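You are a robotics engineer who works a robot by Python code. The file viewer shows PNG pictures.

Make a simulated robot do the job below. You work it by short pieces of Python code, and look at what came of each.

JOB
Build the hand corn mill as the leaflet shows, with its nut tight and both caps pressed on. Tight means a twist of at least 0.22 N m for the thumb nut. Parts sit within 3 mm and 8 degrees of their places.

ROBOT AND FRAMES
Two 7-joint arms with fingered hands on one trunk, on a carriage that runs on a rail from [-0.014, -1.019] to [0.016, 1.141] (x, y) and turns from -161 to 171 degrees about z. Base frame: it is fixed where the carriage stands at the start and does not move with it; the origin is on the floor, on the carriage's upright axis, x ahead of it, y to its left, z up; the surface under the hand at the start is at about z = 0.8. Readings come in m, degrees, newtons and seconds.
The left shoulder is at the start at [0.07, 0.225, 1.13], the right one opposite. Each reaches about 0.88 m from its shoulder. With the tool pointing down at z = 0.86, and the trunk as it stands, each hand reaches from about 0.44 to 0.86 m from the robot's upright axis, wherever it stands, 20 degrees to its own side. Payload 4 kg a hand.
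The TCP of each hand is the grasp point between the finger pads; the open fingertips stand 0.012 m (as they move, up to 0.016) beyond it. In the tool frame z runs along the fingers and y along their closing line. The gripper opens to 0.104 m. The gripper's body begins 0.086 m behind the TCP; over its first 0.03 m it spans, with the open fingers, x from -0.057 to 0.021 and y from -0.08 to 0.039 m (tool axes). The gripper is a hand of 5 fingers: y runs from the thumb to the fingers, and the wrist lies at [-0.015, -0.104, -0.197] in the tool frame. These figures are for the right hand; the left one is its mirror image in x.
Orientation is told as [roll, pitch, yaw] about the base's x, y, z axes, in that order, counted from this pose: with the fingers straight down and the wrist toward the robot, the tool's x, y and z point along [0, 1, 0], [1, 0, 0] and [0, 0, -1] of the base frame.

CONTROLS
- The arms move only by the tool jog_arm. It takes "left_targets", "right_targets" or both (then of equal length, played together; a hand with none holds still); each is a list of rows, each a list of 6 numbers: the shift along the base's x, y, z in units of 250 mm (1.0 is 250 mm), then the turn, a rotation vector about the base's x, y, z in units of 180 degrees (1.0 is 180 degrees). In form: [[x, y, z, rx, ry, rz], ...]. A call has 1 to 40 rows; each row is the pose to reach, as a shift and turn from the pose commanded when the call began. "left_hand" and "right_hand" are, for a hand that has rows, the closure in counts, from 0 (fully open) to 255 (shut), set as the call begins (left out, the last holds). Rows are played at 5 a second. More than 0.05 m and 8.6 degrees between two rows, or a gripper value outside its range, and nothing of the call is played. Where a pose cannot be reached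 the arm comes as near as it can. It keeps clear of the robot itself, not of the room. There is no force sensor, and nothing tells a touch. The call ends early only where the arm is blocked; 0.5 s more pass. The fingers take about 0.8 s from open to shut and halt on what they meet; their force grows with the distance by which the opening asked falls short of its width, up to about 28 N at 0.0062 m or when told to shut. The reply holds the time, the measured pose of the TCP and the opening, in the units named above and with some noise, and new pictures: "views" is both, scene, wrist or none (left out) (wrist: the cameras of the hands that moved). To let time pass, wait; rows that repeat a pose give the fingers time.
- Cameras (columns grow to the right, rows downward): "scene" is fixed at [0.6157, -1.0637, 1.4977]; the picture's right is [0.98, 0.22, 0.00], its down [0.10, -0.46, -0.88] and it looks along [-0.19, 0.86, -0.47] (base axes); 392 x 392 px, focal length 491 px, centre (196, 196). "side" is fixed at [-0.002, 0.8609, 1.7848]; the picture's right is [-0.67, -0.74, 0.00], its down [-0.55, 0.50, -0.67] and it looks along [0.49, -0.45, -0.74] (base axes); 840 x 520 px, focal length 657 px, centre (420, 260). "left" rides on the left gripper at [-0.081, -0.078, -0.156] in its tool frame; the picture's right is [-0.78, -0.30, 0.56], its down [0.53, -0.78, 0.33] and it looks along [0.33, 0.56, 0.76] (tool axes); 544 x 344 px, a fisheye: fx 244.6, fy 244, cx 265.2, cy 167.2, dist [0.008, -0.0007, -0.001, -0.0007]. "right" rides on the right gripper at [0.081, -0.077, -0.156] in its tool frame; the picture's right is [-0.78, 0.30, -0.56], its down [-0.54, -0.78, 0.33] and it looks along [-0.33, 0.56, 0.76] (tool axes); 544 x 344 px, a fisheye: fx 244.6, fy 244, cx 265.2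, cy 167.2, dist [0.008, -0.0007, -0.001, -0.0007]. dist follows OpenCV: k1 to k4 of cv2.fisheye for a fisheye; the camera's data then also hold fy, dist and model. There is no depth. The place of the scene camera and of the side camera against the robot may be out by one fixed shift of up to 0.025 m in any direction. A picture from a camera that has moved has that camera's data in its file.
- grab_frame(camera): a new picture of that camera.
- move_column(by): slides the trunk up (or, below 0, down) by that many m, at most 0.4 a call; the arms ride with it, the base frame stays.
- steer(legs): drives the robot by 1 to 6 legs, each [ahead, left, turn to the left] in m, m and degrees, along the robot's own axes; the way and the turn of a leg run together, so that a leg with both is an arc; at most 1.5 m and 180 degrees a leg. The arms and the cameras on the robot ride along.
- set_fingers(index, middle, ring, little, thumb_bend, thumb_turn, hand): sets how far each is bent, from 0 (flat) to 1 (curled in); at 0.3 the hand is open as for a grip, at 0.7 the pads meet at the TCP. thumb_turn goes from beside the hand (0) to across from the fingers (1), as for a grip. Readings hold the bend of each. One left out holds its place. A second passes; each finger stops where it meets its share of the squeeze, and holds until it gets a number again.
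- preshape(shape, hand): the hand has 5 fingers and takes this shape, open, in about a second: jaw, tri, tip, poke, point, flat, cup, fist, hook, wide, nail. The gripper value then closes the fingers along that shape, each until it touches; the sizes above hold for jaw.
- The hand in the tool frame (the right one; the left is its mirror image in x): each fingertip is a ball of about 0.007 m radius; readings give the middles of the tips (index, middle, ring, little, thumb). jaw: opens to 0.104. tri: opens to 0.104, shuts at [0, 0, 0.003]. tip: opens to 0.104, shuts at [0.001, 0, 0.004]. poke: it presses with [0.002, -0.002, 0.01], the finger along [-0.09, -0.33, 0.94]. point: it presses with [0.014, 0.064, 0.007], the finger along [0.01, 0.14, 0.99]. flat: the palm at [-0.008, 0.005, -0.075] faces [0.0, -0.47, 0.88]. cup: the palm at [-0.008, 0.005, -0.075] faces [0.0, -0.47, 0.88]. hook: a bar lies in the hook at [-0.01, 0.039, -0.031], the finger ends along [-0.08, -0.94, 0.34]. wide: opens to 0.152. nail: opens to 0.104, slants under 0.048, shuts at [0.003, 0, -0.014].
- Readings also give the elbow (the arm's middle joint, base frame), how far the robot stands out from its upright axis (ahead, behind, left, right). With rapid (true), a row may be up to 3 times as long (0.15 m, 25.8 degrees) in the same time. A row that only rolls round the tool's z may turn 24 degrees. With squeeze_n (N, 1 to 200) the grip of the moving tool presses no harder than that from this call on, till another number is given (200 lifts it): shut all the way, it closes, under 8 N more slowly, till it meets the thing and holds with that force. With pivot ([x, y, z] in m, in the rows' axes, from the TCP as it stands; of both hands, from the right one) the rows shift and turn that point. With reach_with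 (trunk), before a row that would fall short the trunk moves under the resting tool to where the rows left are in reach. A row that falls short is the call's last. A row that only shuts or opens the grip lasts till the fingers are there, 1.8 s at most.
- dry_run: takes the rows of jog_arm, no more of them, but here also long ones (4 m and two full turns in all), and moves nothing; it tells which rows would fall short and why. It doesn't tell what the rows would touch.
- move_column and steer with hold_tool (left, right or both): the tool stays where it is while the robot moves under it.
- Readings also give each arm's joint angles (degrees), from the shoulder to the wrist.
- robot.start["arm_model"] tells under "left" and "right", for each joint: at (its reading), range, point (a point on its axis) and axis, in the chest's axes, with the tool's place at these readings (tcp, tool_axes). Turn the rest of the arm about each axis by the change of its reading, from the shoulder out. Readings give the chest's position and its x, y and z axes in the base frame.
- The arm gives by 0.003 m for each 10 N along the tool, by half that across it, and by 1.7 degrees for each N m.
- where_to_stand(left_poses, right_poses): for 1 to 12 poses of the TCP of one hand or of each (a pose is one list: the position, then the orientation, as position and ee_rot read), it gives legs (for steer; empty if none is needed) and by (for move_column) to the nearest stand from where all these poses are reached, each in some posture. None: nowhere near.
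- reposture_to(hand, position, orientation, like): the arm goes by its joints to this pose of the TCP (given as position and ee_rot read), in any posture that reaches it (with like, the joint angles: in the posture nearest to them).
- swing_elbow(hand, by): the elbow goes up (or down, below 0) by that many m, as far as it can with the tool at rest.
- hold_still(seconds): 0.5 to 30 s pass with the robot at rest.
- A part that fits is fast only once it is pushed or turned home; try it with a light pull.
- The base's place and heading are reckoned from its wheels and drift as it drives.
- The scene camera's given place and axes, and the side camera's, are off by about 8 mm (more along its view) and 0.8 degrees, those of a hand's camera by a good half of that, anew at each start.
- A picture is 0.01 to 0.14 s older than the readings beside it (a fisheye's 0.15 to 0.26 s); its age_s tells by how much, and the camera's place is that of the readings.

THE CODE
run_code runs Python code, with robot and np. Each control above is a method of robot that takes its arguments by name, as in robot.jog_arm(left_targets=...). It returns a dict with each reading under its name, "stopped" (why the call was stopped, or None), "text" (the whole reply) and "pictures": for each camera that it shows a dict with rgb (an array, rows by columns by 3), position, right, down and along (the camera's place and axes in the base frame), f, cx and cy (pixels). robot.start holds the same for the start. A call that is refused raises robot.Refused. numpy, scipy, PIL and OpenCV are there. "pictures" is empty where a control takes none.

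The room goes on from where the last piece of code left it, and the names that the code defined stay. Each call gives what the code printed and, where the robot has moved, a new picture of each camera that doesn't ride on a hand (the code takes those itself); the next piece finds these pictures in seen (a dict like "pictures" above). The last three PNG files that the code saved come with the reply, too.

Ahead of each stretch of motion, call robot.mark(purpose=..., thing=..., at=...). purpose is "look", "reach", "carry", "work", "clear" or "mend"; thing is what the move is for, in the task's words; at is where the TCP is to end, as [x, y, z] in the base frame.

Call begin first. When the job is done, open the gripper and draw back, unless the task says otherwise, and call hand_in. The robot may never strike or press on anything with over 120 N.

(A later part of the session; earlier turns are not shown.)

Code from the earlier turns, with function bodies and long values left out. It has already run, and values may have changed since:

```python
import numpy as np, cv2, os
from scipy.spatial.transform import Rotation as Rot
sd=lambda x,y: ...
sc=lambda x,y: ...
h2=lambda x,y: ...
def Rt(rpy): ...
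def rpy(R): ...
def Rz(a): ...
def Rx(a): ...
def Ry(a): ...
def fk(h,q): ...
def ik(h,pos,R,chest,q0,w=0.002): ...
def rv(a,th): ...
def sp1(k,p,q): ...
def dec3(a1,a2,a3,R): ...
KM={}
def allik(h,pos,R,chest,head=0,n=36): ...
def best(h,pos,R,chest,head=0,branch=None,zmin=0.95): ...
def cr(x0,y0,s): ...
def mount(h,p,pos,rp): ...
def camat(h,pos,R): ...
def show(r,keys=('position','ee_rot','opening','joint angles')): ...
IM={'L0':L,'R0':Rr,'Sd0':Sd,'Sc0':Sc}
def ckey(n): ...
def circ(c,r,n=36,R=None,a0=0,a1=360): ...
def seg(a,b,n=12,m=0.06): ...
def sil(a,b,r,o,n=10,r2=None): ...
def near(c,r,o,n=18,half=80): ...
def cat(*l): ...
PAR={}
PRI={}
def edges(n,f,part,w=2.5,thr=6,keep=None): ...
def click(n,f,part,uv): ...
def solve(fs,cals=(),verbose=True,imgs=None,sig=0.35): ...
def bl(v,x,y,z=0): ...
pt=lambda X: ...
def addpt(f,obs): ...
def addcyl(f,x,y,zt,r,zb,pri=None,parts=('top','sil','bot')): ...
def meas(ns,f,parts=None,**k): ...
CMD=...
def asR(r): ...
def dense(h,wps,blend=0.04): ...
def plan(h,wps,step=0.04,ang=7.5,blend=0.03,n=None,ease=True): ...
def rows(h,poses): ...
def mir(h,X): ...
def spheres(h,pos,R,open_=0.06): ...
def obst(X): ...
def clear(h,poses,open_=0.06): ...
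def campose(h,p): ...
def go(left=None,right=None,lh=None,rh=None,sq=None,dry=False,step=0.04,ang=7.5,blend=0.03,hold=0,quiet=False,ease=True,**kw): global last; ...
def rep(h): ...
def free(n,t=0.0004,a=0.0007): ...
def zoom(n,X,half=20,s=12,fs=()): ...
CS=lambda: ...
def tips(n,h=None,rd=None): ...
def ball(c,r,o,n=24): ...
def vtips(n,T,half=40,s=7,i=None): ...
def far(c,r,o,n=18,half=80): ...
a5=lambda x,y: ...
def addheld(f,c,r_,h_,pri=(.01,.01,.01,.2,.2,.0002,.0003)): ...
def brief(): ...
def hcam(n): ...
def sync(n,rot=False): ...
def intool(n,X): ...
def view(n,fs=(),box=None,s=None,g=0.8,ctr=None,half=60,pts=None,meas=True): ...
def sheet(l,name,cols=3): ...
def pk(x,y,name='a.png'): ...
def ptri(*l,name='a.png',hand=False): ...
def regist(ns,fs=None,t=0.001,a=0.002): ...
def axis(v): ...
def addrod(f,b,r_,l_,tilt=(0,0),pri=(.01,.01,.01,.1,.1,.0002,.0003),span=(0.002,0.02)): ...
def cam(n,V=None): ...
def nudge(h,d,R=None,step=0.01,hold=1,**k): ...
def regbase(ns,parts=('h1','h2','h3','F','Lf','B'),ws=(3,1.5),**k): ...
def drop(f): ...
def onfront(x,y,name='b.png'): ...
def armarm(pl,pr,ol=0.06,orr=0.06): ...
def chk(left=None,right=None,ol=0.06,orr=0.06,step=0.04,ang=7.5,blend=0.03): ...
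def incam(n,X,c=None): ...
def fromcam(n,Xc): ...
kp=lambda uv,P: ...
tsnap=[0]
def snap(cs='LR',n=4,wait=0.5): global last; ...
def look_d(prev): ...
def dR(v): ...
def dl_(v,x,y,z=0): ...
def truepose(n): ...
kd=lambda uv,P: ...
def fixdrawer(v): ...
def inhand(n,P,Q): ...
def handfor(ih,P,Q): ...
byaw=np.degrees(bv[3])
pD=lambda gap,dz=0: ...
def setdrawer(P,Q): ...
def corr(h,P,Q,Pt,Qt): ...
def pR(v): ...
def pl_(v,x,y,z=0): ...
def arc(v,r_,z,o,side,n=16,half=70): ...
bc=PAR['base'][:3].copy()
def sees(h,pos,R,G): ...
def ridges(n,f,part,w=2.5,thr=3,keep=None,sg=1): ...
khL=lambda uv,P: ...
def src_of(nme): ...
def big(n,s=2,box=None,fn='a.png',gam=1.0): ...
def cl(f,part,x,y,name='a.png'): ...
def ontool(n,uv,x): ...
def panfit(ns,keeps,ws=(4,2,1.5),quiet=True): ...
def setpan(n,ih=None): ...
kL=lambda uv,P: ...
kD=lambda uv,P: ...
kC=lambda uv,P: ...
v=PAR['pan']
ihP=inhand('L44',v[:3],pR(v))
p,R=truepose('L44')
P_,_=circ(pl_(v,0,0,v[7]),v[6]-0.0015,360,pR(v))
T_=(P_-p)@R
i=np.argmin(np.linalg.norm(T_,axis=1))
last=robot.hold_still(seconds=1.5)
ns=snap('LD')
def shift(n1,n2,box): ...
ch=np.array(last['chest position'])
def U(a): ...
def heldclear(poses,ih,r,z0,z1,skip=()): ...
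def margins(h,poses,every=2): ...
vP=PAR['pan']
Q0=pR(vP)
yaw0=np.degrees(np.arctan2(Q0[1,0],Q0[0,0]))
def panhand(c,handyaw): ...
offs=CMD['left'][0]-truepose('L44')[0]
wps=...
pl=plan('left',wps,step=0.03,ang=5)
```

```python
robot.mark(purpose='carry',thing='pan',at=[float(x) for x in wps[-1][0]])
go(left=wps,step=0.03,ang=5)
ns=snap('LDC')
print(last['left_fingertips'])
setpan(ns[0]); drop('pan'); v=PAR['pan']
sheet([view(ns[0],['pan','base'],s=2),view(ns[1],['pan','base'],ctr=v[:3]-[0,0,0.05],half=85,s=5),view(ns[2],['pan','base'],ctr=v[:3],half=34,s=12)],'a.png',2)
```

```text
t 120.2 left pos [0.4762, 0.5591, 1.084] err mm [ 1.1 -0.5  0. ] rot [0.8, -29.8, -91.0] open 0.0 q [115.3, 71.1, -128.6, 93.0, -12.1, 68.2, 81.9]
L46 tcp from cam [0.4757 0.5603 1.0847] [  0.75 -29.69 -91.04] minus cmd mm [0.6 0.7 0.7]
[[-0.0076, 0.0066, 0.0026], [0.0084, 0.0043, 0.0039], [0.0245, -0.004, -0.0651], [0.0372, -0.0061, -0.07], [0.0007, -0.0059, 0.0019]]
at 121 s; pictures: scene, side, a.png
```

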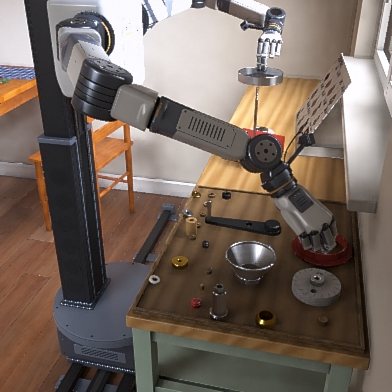

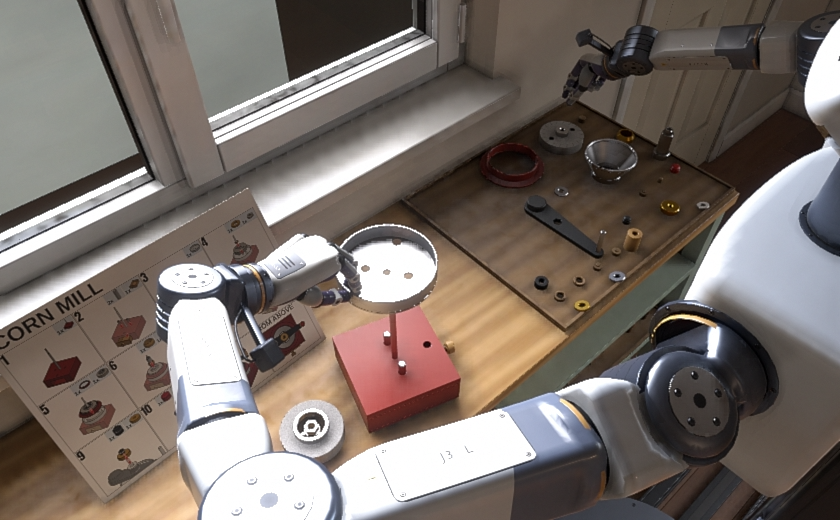

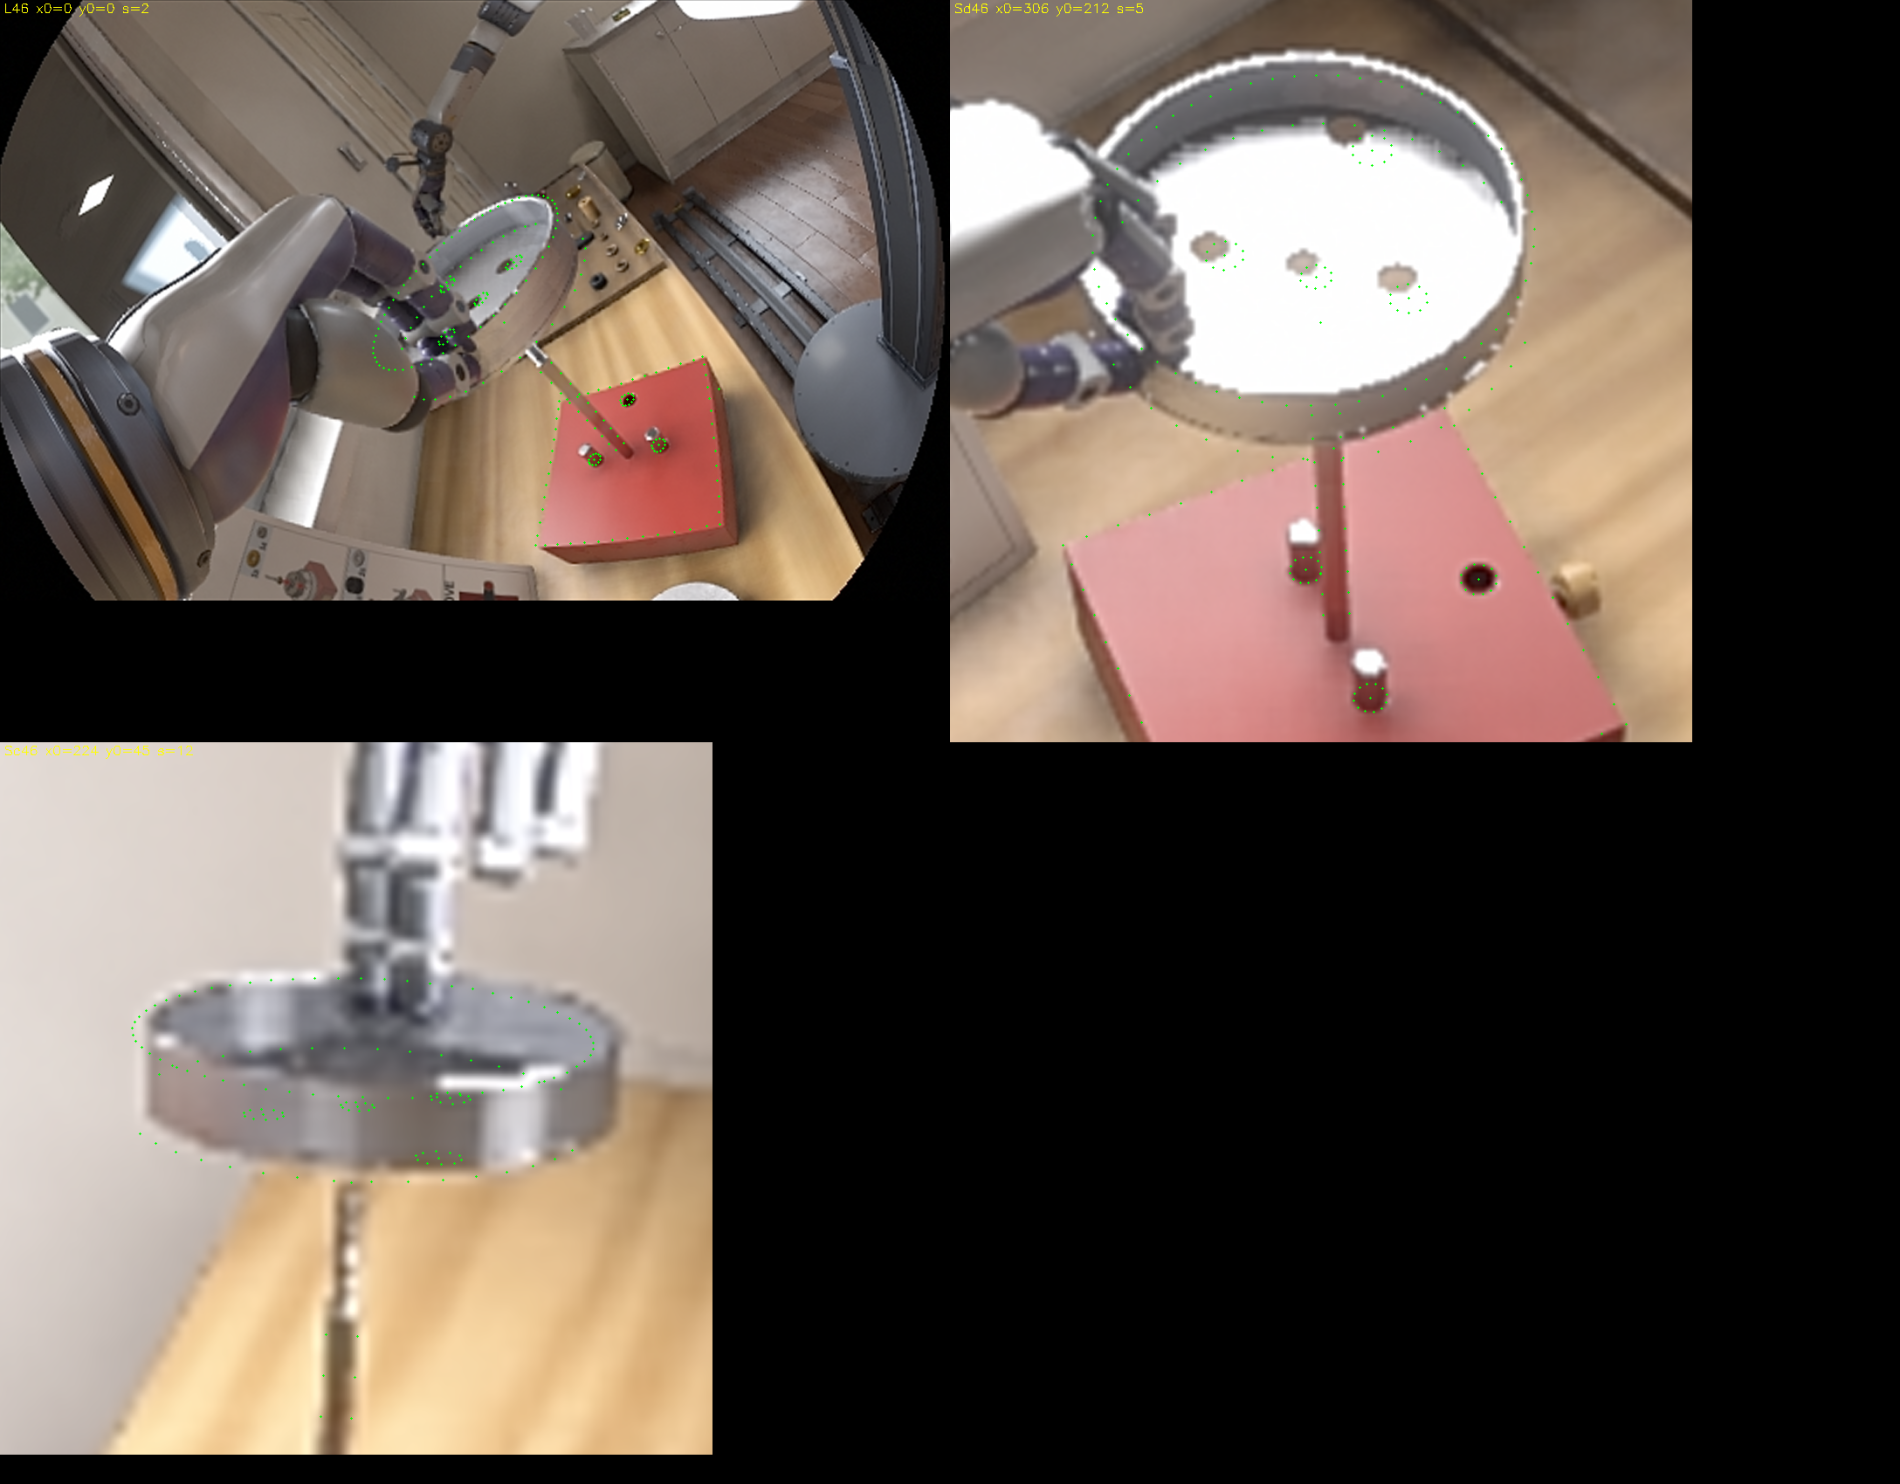

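```python
cl('pan','h1c',1209,246); cl('pan','cc',1302,263); cl('pan','h2c',1397,277); cl('pan','h3c',1346,130); cl('pan','h2c',505,266)
PRI['pan']=(PAR['pan'].copy(),PRI['pan'][1])
regbase(['L46'],parts=('h3','F','Lf','B','Rt','rod'))
solve(['pan'])
kL=lambda uv,P: uv[0]>252 and not (uv[0]<280 and uv[1]>140)
kD=lambda uv,P: uv[0]>355 and uv[1]<262
kC=lambda uv,P: not(250<uv[0]<265 and uv[1]<73)
for w in (3,1.5):
    for n,k in zip(ns,(kL,kD,kC)): ridges(n,'pan','rim',w=w,keep=k)
    meas(['Sd46'],'pan',['c','h1','h2'],w=1.5)
    meas(['Sc46'],'pan',['nearbot'],w=1.5)
    meas(['Sd46'],'pan',['nearbot'],w=1.5,keep=lambda uv,P:uv[0]>355)
    solve(['pan'])
v=PAR['pan']; print('rot',np.degrees(v[3:6]), pR(v)[:,2])
sheet([view(ns[0],['pan','base'],box=(220,100,430,330),s=4),view(ns[1],['pan','base'],ctr=v[:3],half=55,s=8),view(ns[2],['pan','base'],ctr=v[:3],half=34,s=12)],'a.png',2)
```

```text
reg L46 [ 1.6 -2.7 -0.7 -0.8 -1.8  0.8]
reg L46 [ 1.7 -2.5 -0.7 -1.2 -1.6  0.3]
pan [ 0.4808  0.489   1.0698  0.018  -0.0371 -2.4044  0.0709  0.0217  0.003   0.031   0.0582  0.005   0.0061  0.0029] +- [ 0.4693  0.5029  0.6771 22.0688 21.3202 10.1896  0.05    0.05    0.05    0.0496  0.05    0.05    0.05    0.05  ]
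{'Sd46': (8, 0.06), 'L46': (2, 0.08)}
pan [ 0.4807  0.4892  1.0709  0.0144 -0.0217 -2.403   0.071   0.0217  0.003   0.031   0.0582  0.005   0.0061  0.0029] +- [0.1204 0.1408 0.1571 3.417  2.7998 5.5006 0.0468 0.0485 0.0493 0.0478 0.0499 0.0485 0.0472 0.049 ]
{'Sd46': (71, 0.2), 'L46': (30, 0.29), 'Sc46': (69, 0.7)}
pan [ 0.4804  0.4895  1.0714  0.0215 -0.0131 -2.3992  0.0709  0.0217  0.003   0.031   0.0582  0.005   0.0061  0.0029] +- [0.122  0.1424 0.1544 3.3279 2.705  5.8857 0.047  0.0486 0.0493 0.048  0.0499 0.0486 0.0473 0.0491]
{'Sd46': (71, 0.23), 'L46': (25, 0.23), 'Sc46': (65, 0.56)}
rot [   1.2343   -0.7503 -137.4639] [-0.0193  0.0034  0.9998]
at 121 s; pictures: a.png
```

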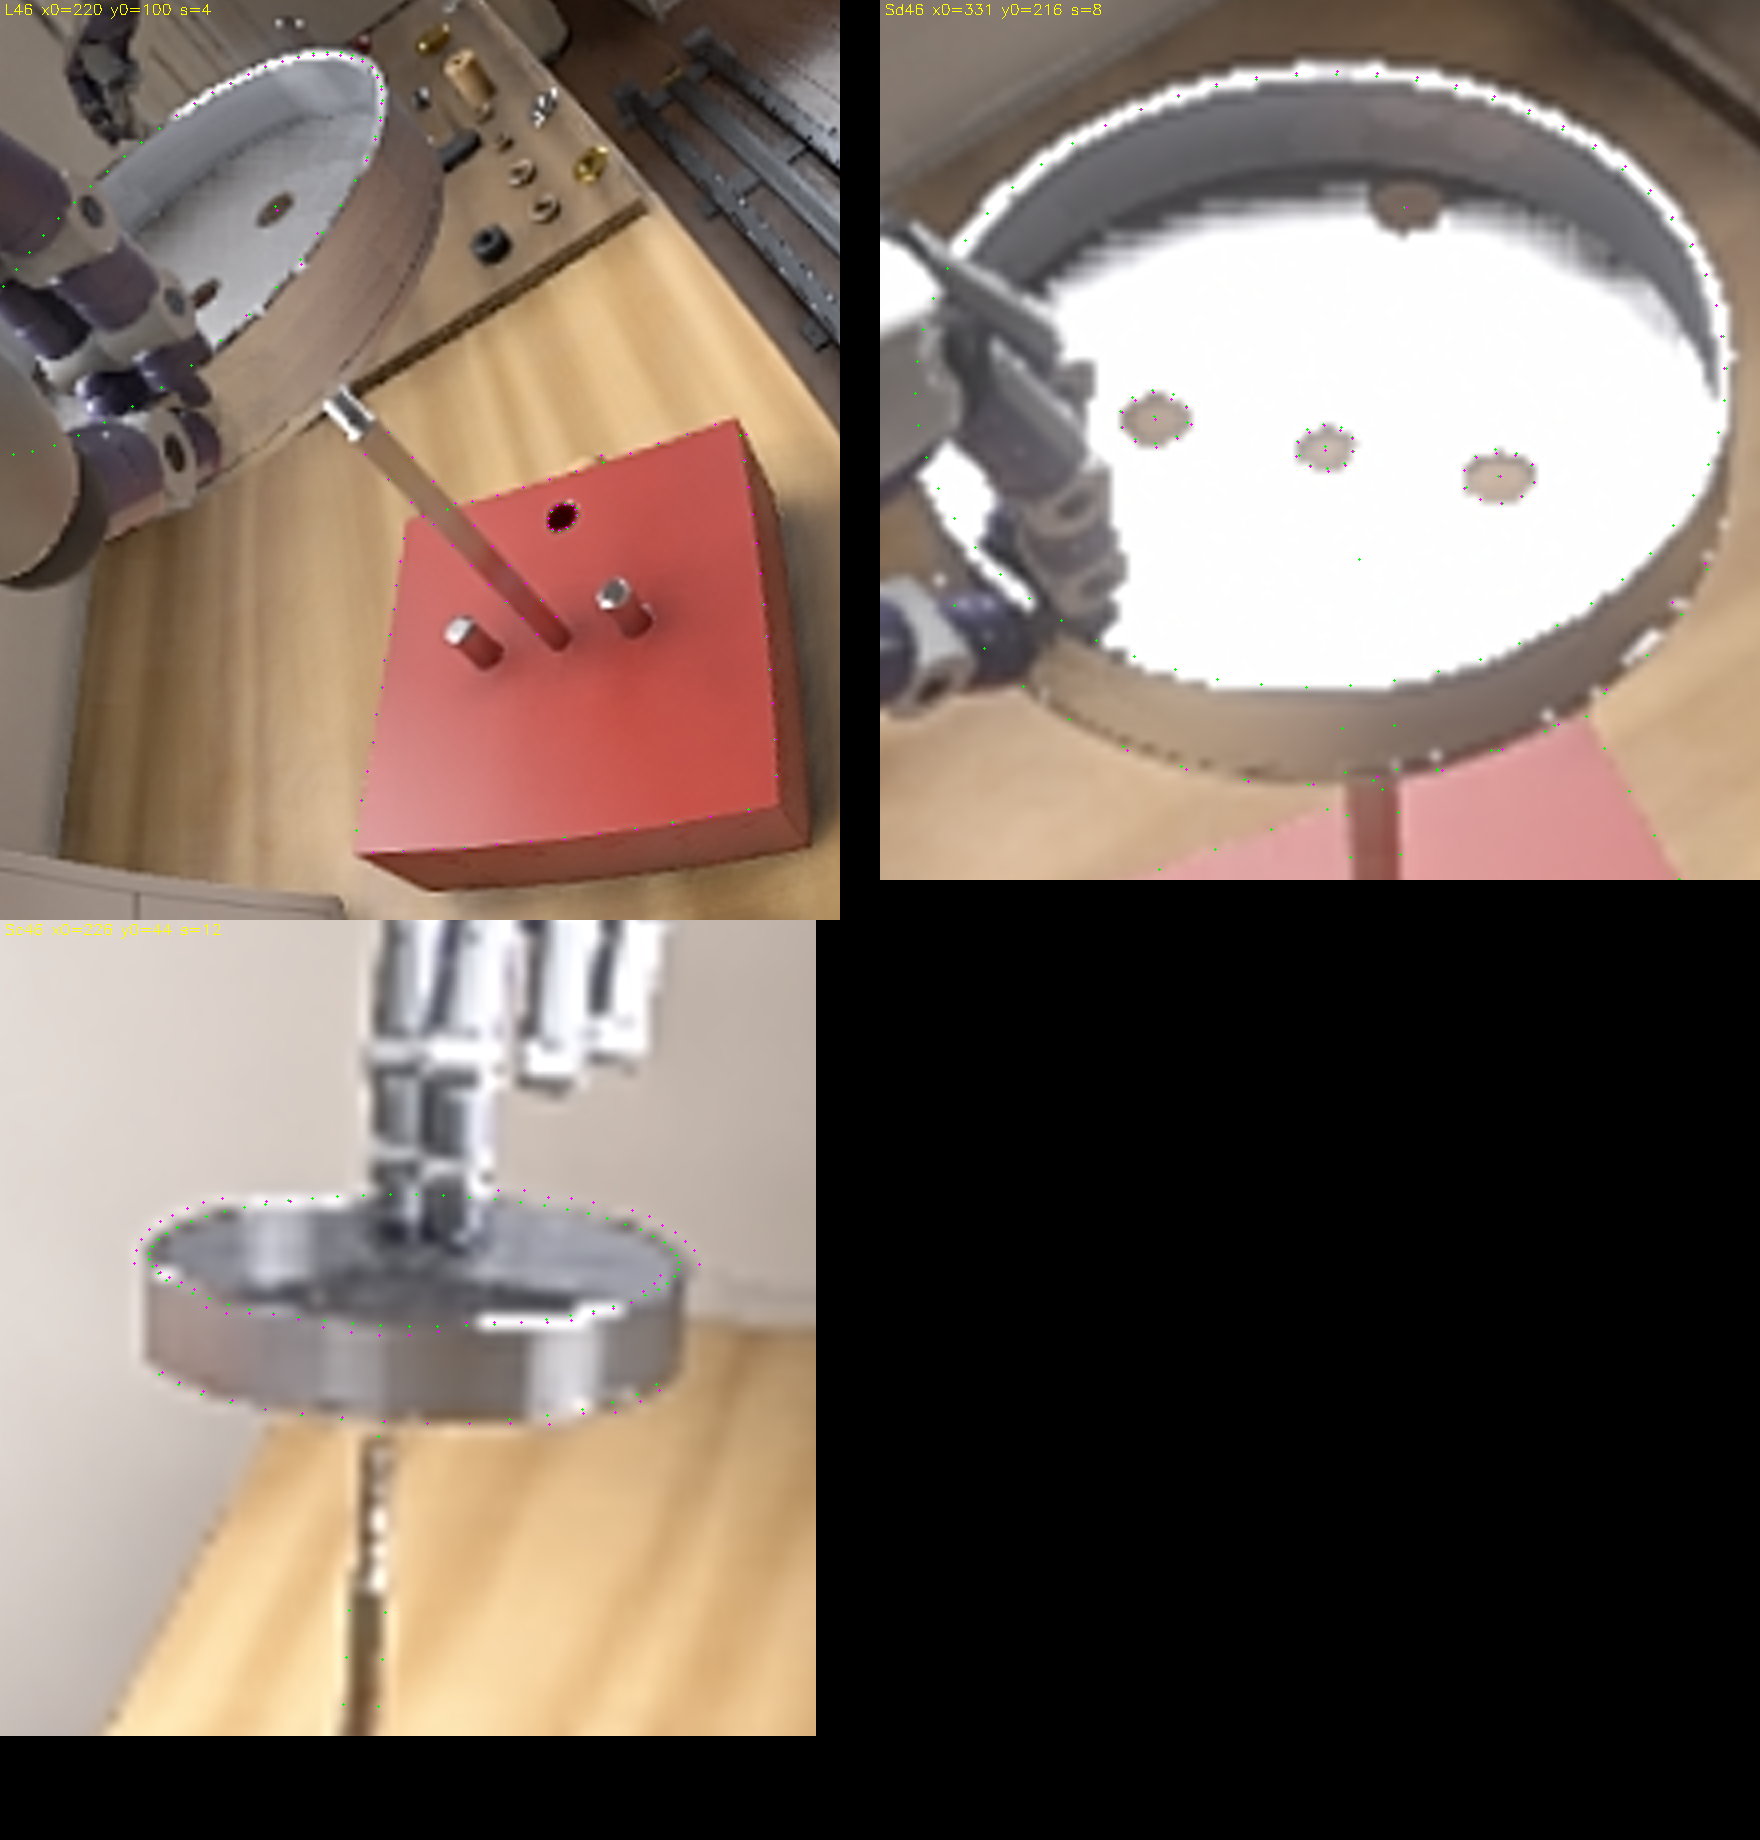

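```python
v=PAR['pan']; d=np.r_[bc[:2],1.051]-v[:3]; print(d)
robot.mark(purpose='carry',thing='pan',at=[float(x) for x in CMD['left'][0]+d])
nudge('left',d,step=0.008)
PAR['pan'][:3]+=d
ns=snap('LDC')
def fitpan(ns,kL=kL,kD=kD,rb=('h3','F','Lf','B','Rt','rod'),holes=['c','h1','h2'],ws=(3,1.5)):
    drop('pan'); PRI['pan']=(PAR['pan'].copy(),PRI['pan'][1])
    if rb: regbase([ns[0]],parts=rb)
    for w in ws:
        ridges(ns[0],'pan','rim',w=w,keep=kL); ridges(ns[1],'pan','rim',w=w,keep=kD)
        meas([ns[1]],'pan',holes,w=min(w,2))
        if len(ns)>2: meas([ns[2]],'pan',['nearbot'],w=1.5)
        solve(['pan'],verbose=w==ws[-1])
    v=PAR['pan']; Q=pR(v); print('pan-rod mm',np.round((v[:2]-bc[:2])*1000,1),'z',v[2],'axis',Q[:,2],'yaw',np.degrees(np.arctan2(Q[1,0],Q[0,0])))
fitpan(ns,kD=lambda uv,P: uv[0]>360 and uv[1]<272)
v=PAR['pan']
sheet([view(ns[0],['pan','base'],box=(220,100,430,330),s=4),view(ns[1],['pan','base'],ctr=v[:3],half=55,s=8),view(ns[1],[],ctr=v[:3],half=12,s=32,pts=[np.r_[bc[:2],1.045]]),view(ns[2],['pan','base'],ctr=v[:3],half=34,s=12)],'a.png',2)
```

```text
[-0.0062 -0.0011 -0.0204]
t 121.8 left pos [0.4706, 0.5574, 1.0637] err mm [ 1.7 -1.   0.1] rot [0.9, -30.0, -91.0] open 0.0 q [109.1, 72.4, -124.2, 93.8, -13.8, 67.0, 80.5]
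L47 tcp from cam [0.4694 0.5585 1.0643] [  0.96 -29.96 -91.  ] minus cmd mm [0.5 0.1 0.8]
reg L47 [ 2.2 -2.7 -1.4 -0.9 -0.2  0.4]
reg L47 [ 2.2 -2.5 -1.4 -1.  -0.4 -0.2]
pan [ 0.4746  0.4874  1.0507  0.0222 -0.0163 -2.4122  0.071   0.0217  0.003   0.031   0.0582  0.005   0.0061  0.0029] +- [0.1398 0.1686 0.1674 3.7321 2.4331 8.6118 0.0482 0.0492 0.0496 0.0486 0.05   0.0489 0.0477 0.0497]
{'L47': (25, 0.18), 'Sd47': (51, 0.25), 'Sc47': (16, 0.26)}
pan-rod mm [ 0.4 -0.9] z 1.0506592178985459 axis [-0.0205  0.0057  0.9998] yaw 34.653313105179116
at 122 s; pictures: scene, side, a.png
```

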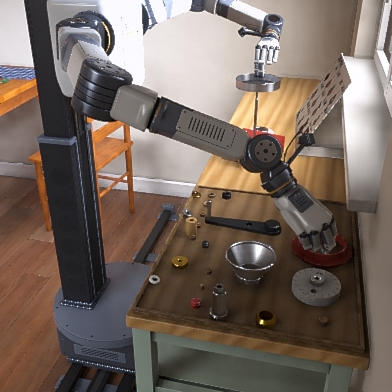

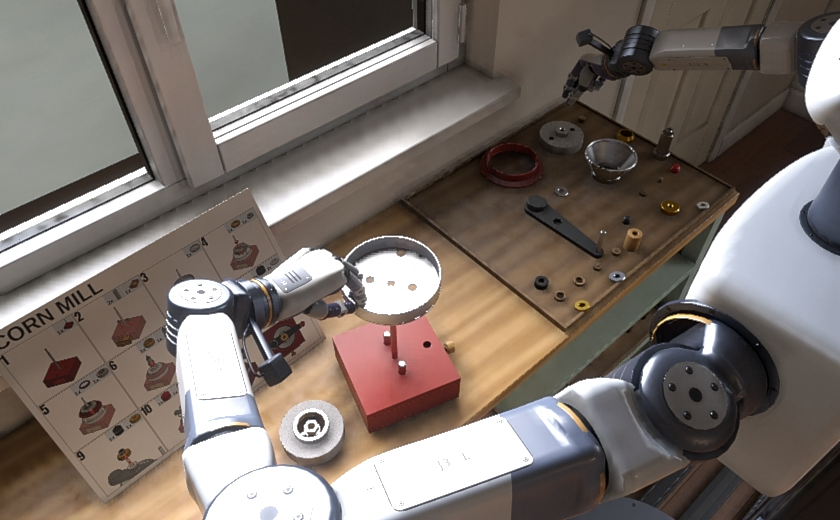

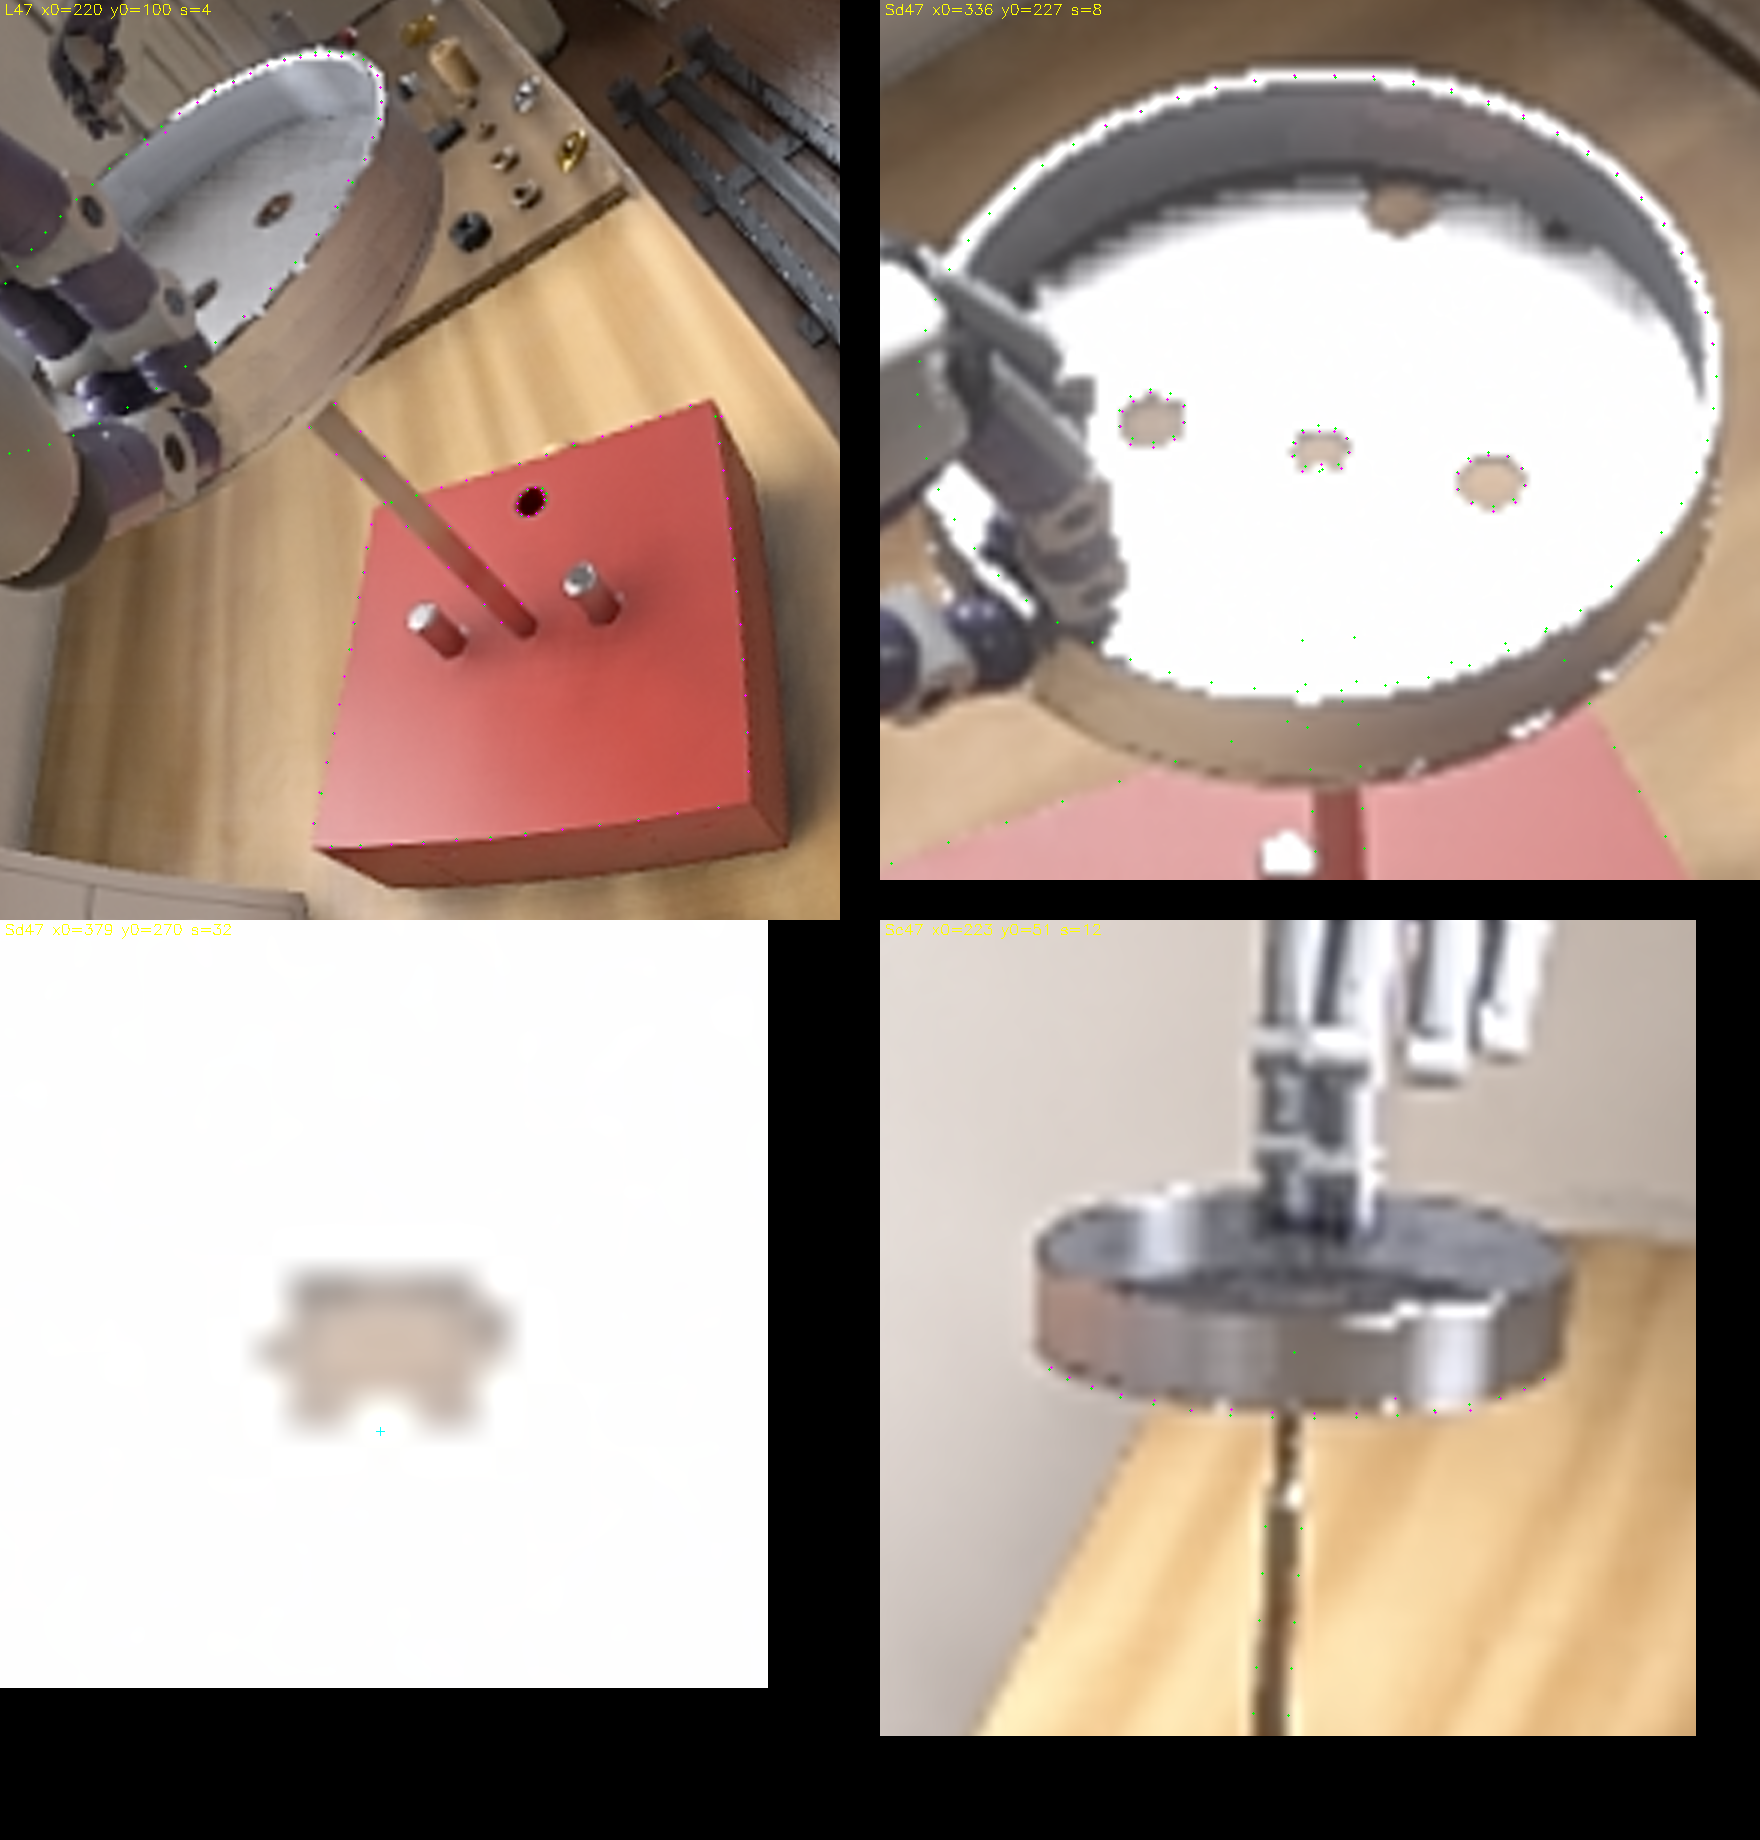

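```python
d=np.array([-0.0004,0.0007,-0.022])
robot.mark(purpose='carry',thing='pan',at=[float(x) for x in CMD['left'][0]+d])
go(left=[(CMD['left'][0]+[d[0],d[1],-0.002],None),(CMD['left'][0]+d,None)],step=0.004,blend=0)
PAR['pan'][:3]+=d
ns=snap('LDC')
fitpan(ns,kD=lambda uv,P: uv[0]>362 and uv[1]<282,holes=['h1','h2'])
v=PAR['pan']
sheet([view(ns[0],['pan','base'],box=(220,100,430,330),s=4),view(ns[1],['pan','base'],ctr=v[:3],half=55,s=8)],'a.png',2)
```

```text
t 123.9 left pos [0.4703, 0.559, 1.042] err mm [ 1.8 -0.1  0.4] rot [0.9, -30.0, -91.0] open 0.0 q [106.8, 72.1, -124.3, 93.4, -13.4, 66.3, 78.2]
L48 tcp from cam [0.4689 0.5578 1.0424] [  0.98 -29.94 -91.14] minus cmd mm [ 0.4 -1.4  0.8]
reg L48 [ 2.2 -1.5 -1.  -0.  -0.8  0.7]
reg L48 [ 2.3 -1.6 -0.9  0.  -0.4  0.9]
pan [ 0.4748  0.4884  1.0293  0.031  -0.0226 -2.3928  0.071   0.0217  0.003   0.031   0.0582  0.005   0.0061  0.0029] +- [0.1351 0.1757 0.1666 3.7839 2.2902 7.9059 0.0483 0.0492 0.0496 0.0485 0.05   0.05   0.0475 0.0497]
{'L48': (26, 0.23), 'Sd48': (41, 0.2), 'Sc48': (16, 0.21)}
pan-rod mm [0.6 0.1] z 1.029327198511652 axis [-0.0289  0.0076  0.9996] yaw 35.768965760814865
at 124 s; pictures: scene, side, a.png
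```

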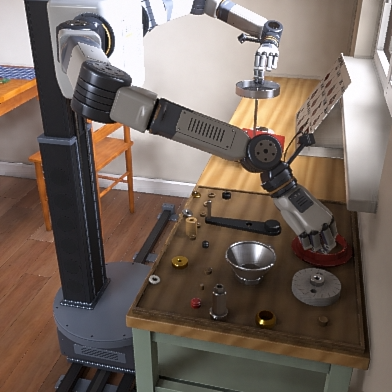

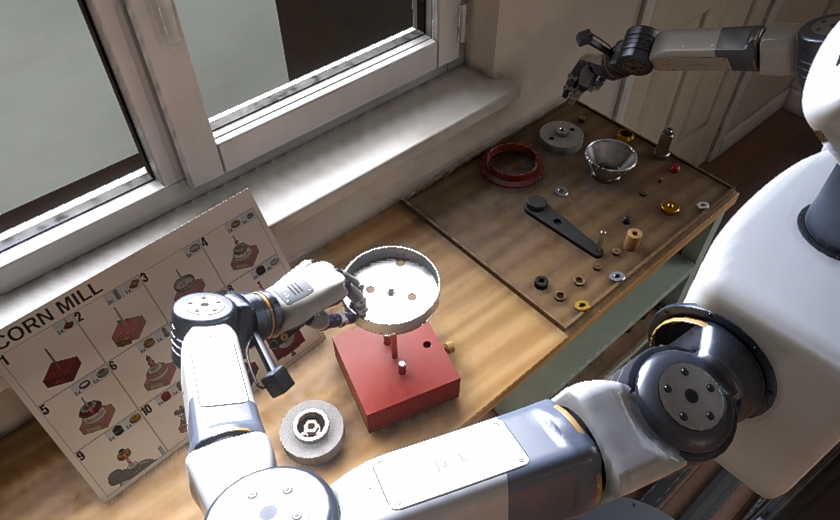

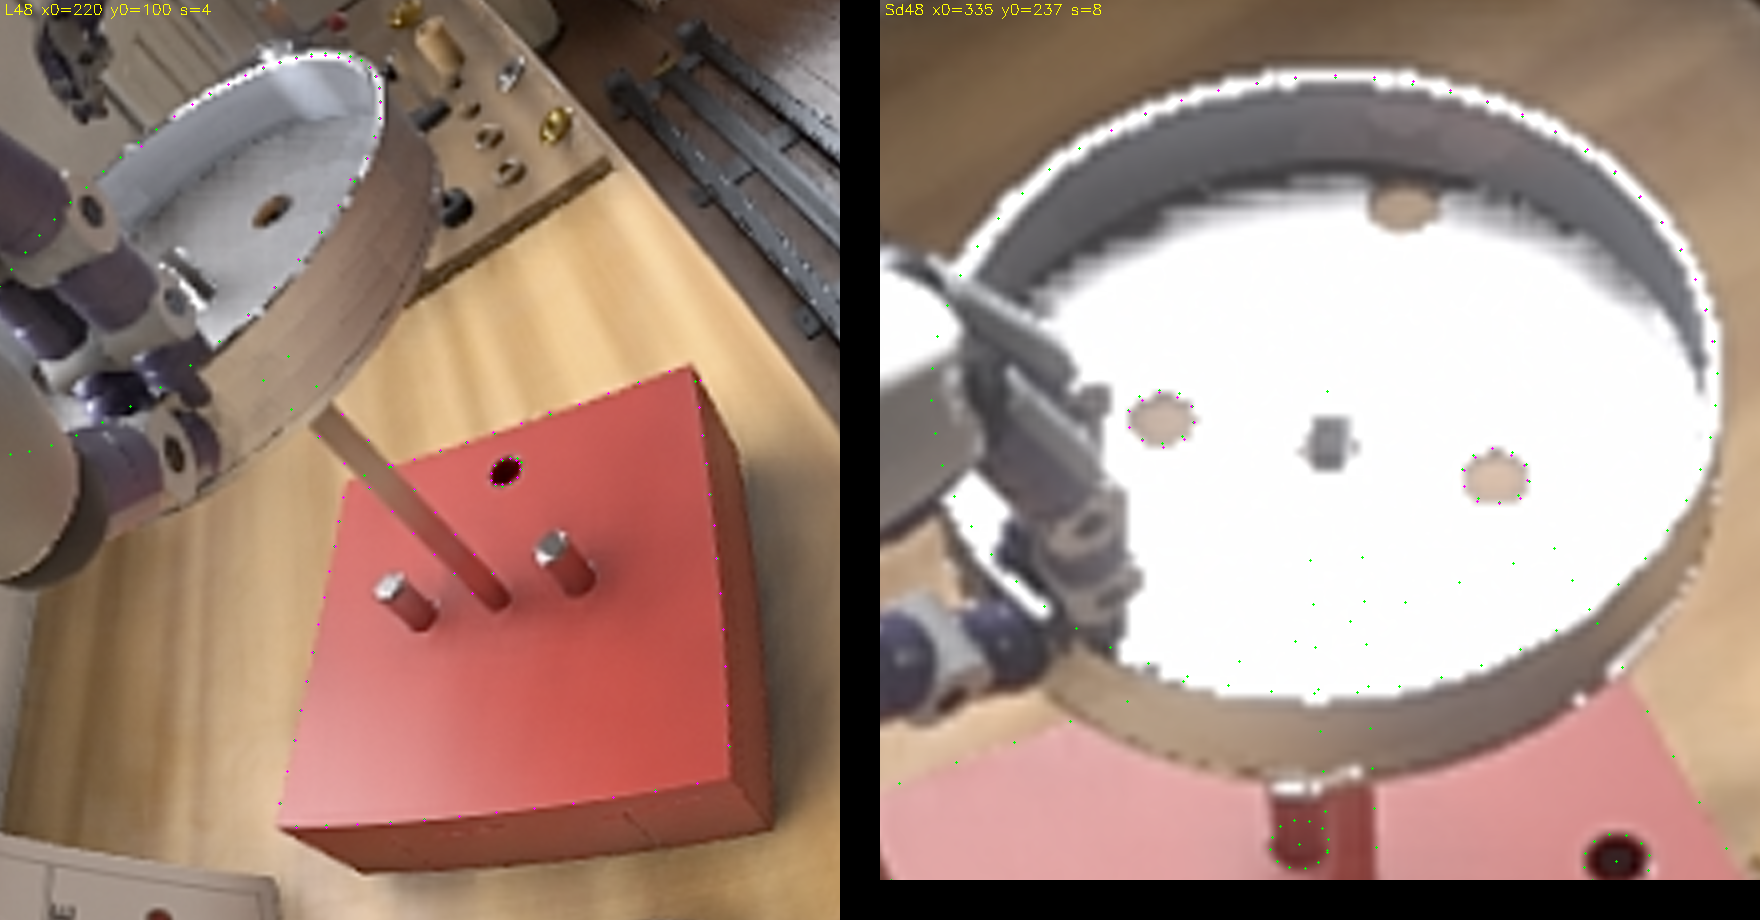

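```python
OFF={'left':CMD['left'][0]-truepose('L48')[0]}; print(OFF)
def about(h,c,dyaw,dz,base=None,dxy=(0,0)):
    p,R=base or CMD[h]; c=np.r_[c[:2],0]+np.r_[OFF[h][:2],0]; Q=Rz(dyaw); return c+Q@(p-c)+[dxy[0],dxy[1],dz],Q@R
z0=PAR['pan'][2]
wps=[about('left',bc,0,-0.012,dxy=(-0.0004,0)),about('left',bc,0,-0.03,dxy=(-0.0004,0))]+[about('left',bc,-24*t,-0.03+(0.8915-z0+0.03)*t,dxy=(-0.0004,0)) for t in np.linspace(0,1,7)[1:]]
pl=plan('left',wps,step=0.012,blend=0); print(len(pl),margins('left',pl),clear('left',pl,0.007))
robot.mark(purpose='carry',thing='pan',at=[float(x) for x in wps[-1][0]])
go(left=wps[:2],step=0.007,blend=0)
if abs(last['left_position'][2]-CMD['left'][0][2])<0.003:
    go(left=wps[2:],step=0.015,blend=0)
    v=PAR['pan']; v[2]=0.8915; v[3:6]=(Rot.from_rotvec([0,0,np.radians(-24)])*Rot.from_rotvec(v[3:6])).as_rotvec()
ns=snap('LDC'); v=PAR['pan']; drop('pan')
sheet([view(ns[0],['pan','base'],box=(200,70,430,330),s=4),view(ns[1],['pan','base'],ctr=v[:3],half=65,s=7)],'a.png',2)
```

```text
{'left': array([-0.0028,  0.0029, -0.    ])}
14 [30, 31, 31, 26, 25, 22, 19, 18] {'base': (0.026, 13, 23)}
t 126.1 left pos [0.4697, 0.5571, 1.0109] err mm [ 1.6 -2.  -0.7] rot [1.0, -29.9, -90.7] open 0.0 q [98.6, 71.6, -119.9, 91.9, -14.1, 65.0, 74.8]
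t 128.4 left pos [0.4966, 0.5536, 0.9034] err mm [ 0.6 -0.8 -0.4] rot [0.6, -30.1, -114.7] open 0.0 q [80.6, 46.3, -117.7, 57.7, -13.3, 89.7, 53.8]
L49 tcp from cam [0.4977 0.5532 0.9047] [   0.63  -29.95 -114.6 ] minus cmd mm [ 1.7 -1.2  1. ]
at 129 s; pictures: scene, side, a.png
```

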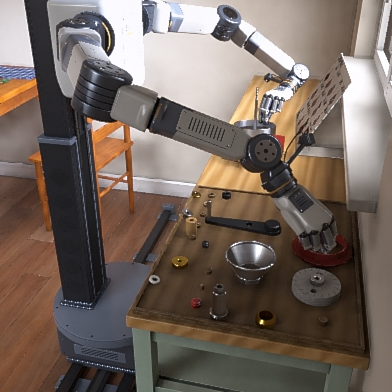

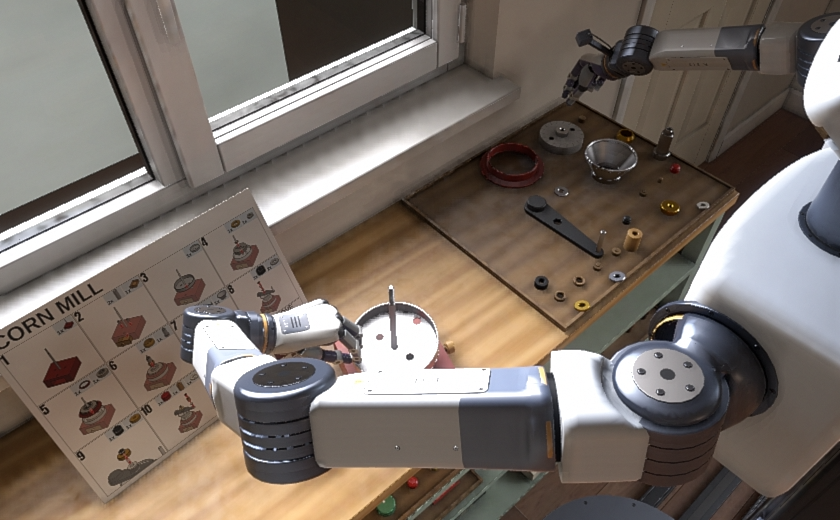

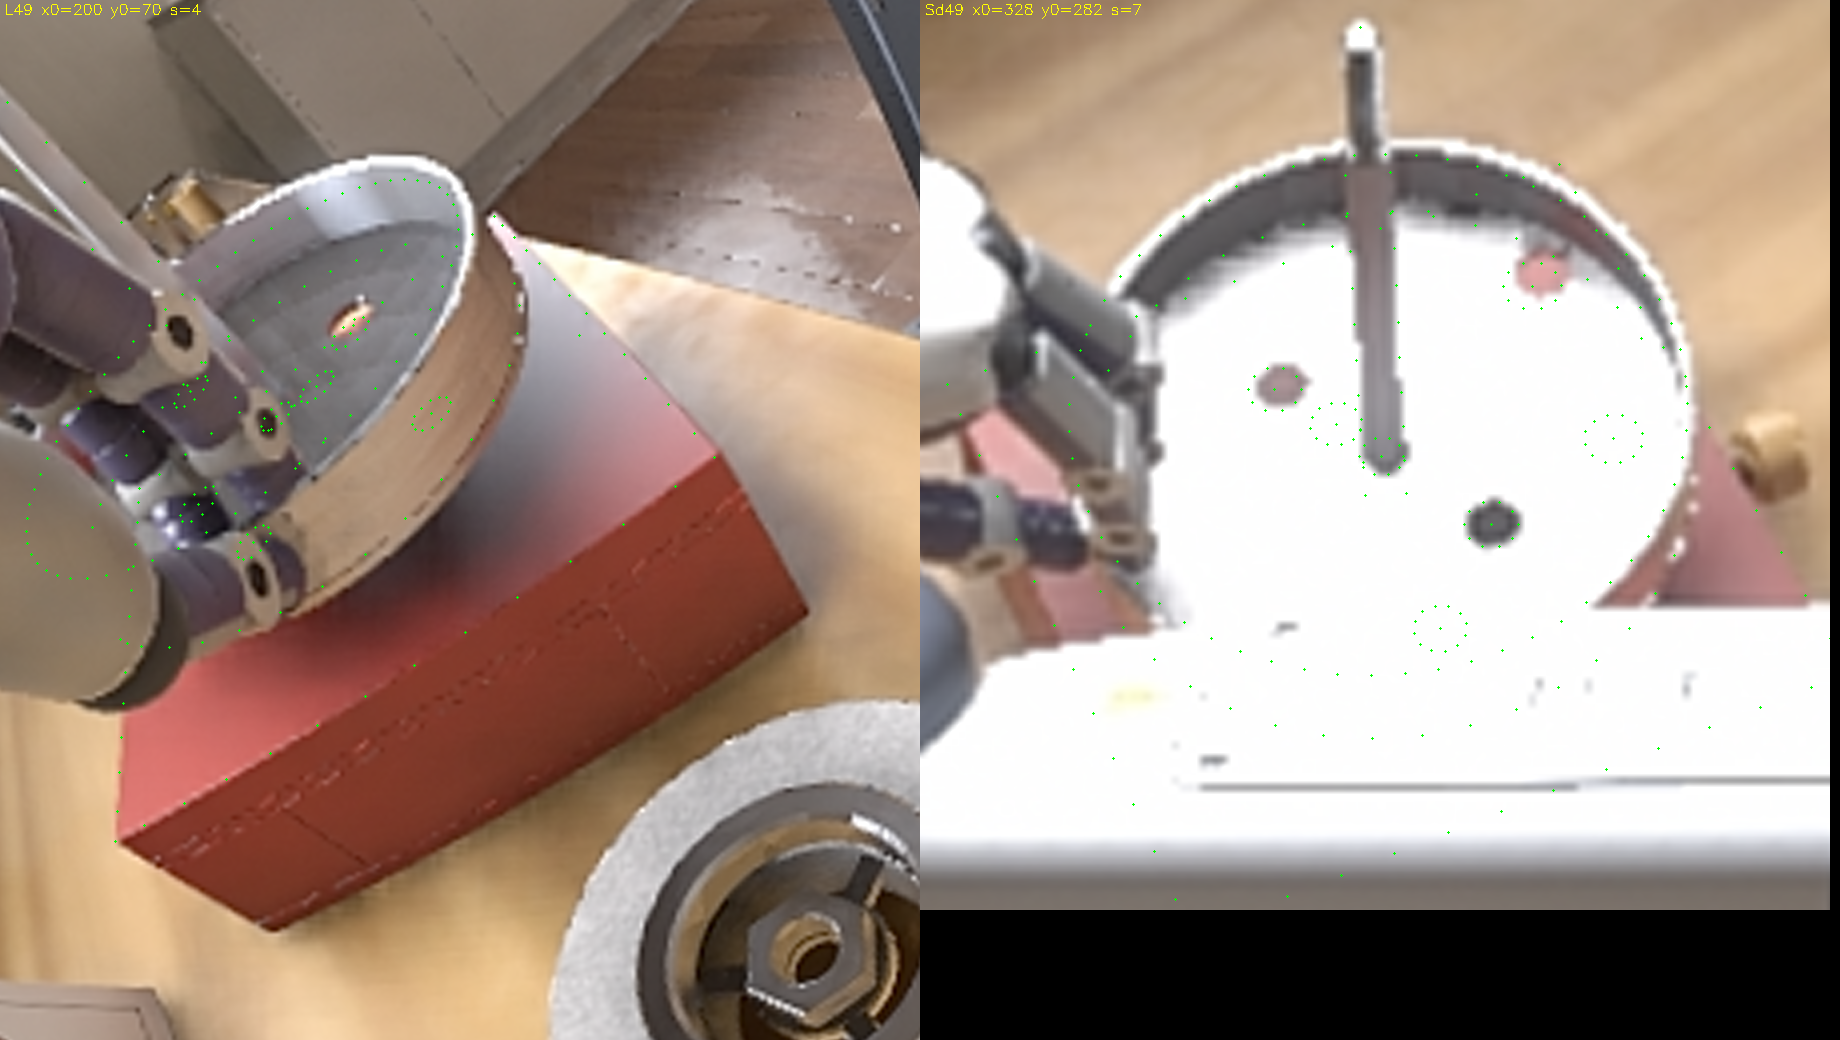

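```python
PAR['pan'][2]+=0.002
fitpan(ns[:2],kL=lambda uv,P: uv[0]>256 and not (uv[0]<280 and uv[1]>140),kD=lambda uv,P: uv[0]>364 and uv[1]<350 and not(386<uv[0]<398),holes=['h1','h2','h3'],rb=('B','Lf','Rt'),ws=(5,3,1.5))
v=PAR['pan']
print(CMD['left'][0]-truepose('L49')[0])
p,R=truepose('L49');P_,_=circ(pl_(v,0,0,v[7]),v[6]-0.0015,360,pR(v)); T_=(P_-p)@R; i=np.argmin(np.linalg.norm(T_,axis=1)); print('rim in tool',T_[i],last['left_fingertips'])
sheet([view(ns[0],['pan','base'],box=(200,70,430,330),s=4),view(ns[1],['pan','base'],ctr=v[:3],half=65,s=7)],'a.png',2)
```

```text
reg L49 [ 0.8 -1.3 -0.8 -1.  -1.8 -0.3]
reg L49 [ 0.9 -0.9 -0.7 -1.2 -2.5 -0.9]
pan [ 0.4731  0.4883  0.895   0.0052 -0.1591 -2.8392  0.071   0.0218  0.0029  0.031   0.0582  0.005   0.0061  0.0029] +- [0.1063 0.1465 0.1596 4.5395 2.7608 4.6215 0.0479 0.0497 0.0495 0.0488 0.0497 0.05   0.0476 0.05  ]
{'L49': (27, 0.08), 'Sd49': (52, 0.14)}
pan-rod mm [-1.1 -0. ] z 0.8950354799744435 axis [-0.02    0.1087  0.9939] yaw 9.966705209204205
[-0.0027  0.0023 -0.0005]
rim in tool [-0.0008  0.0009 -0.0064] [[-0.0095, 0.0051, 0.0033], [0.0093, 0.004, 0.0023], [0.0245, -0.004, -0.0651], [0.0372, -0.0061, -0.07], [-0.0001, -0.0084, 0.0032]]
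at 129 s; pictures: a.png
```

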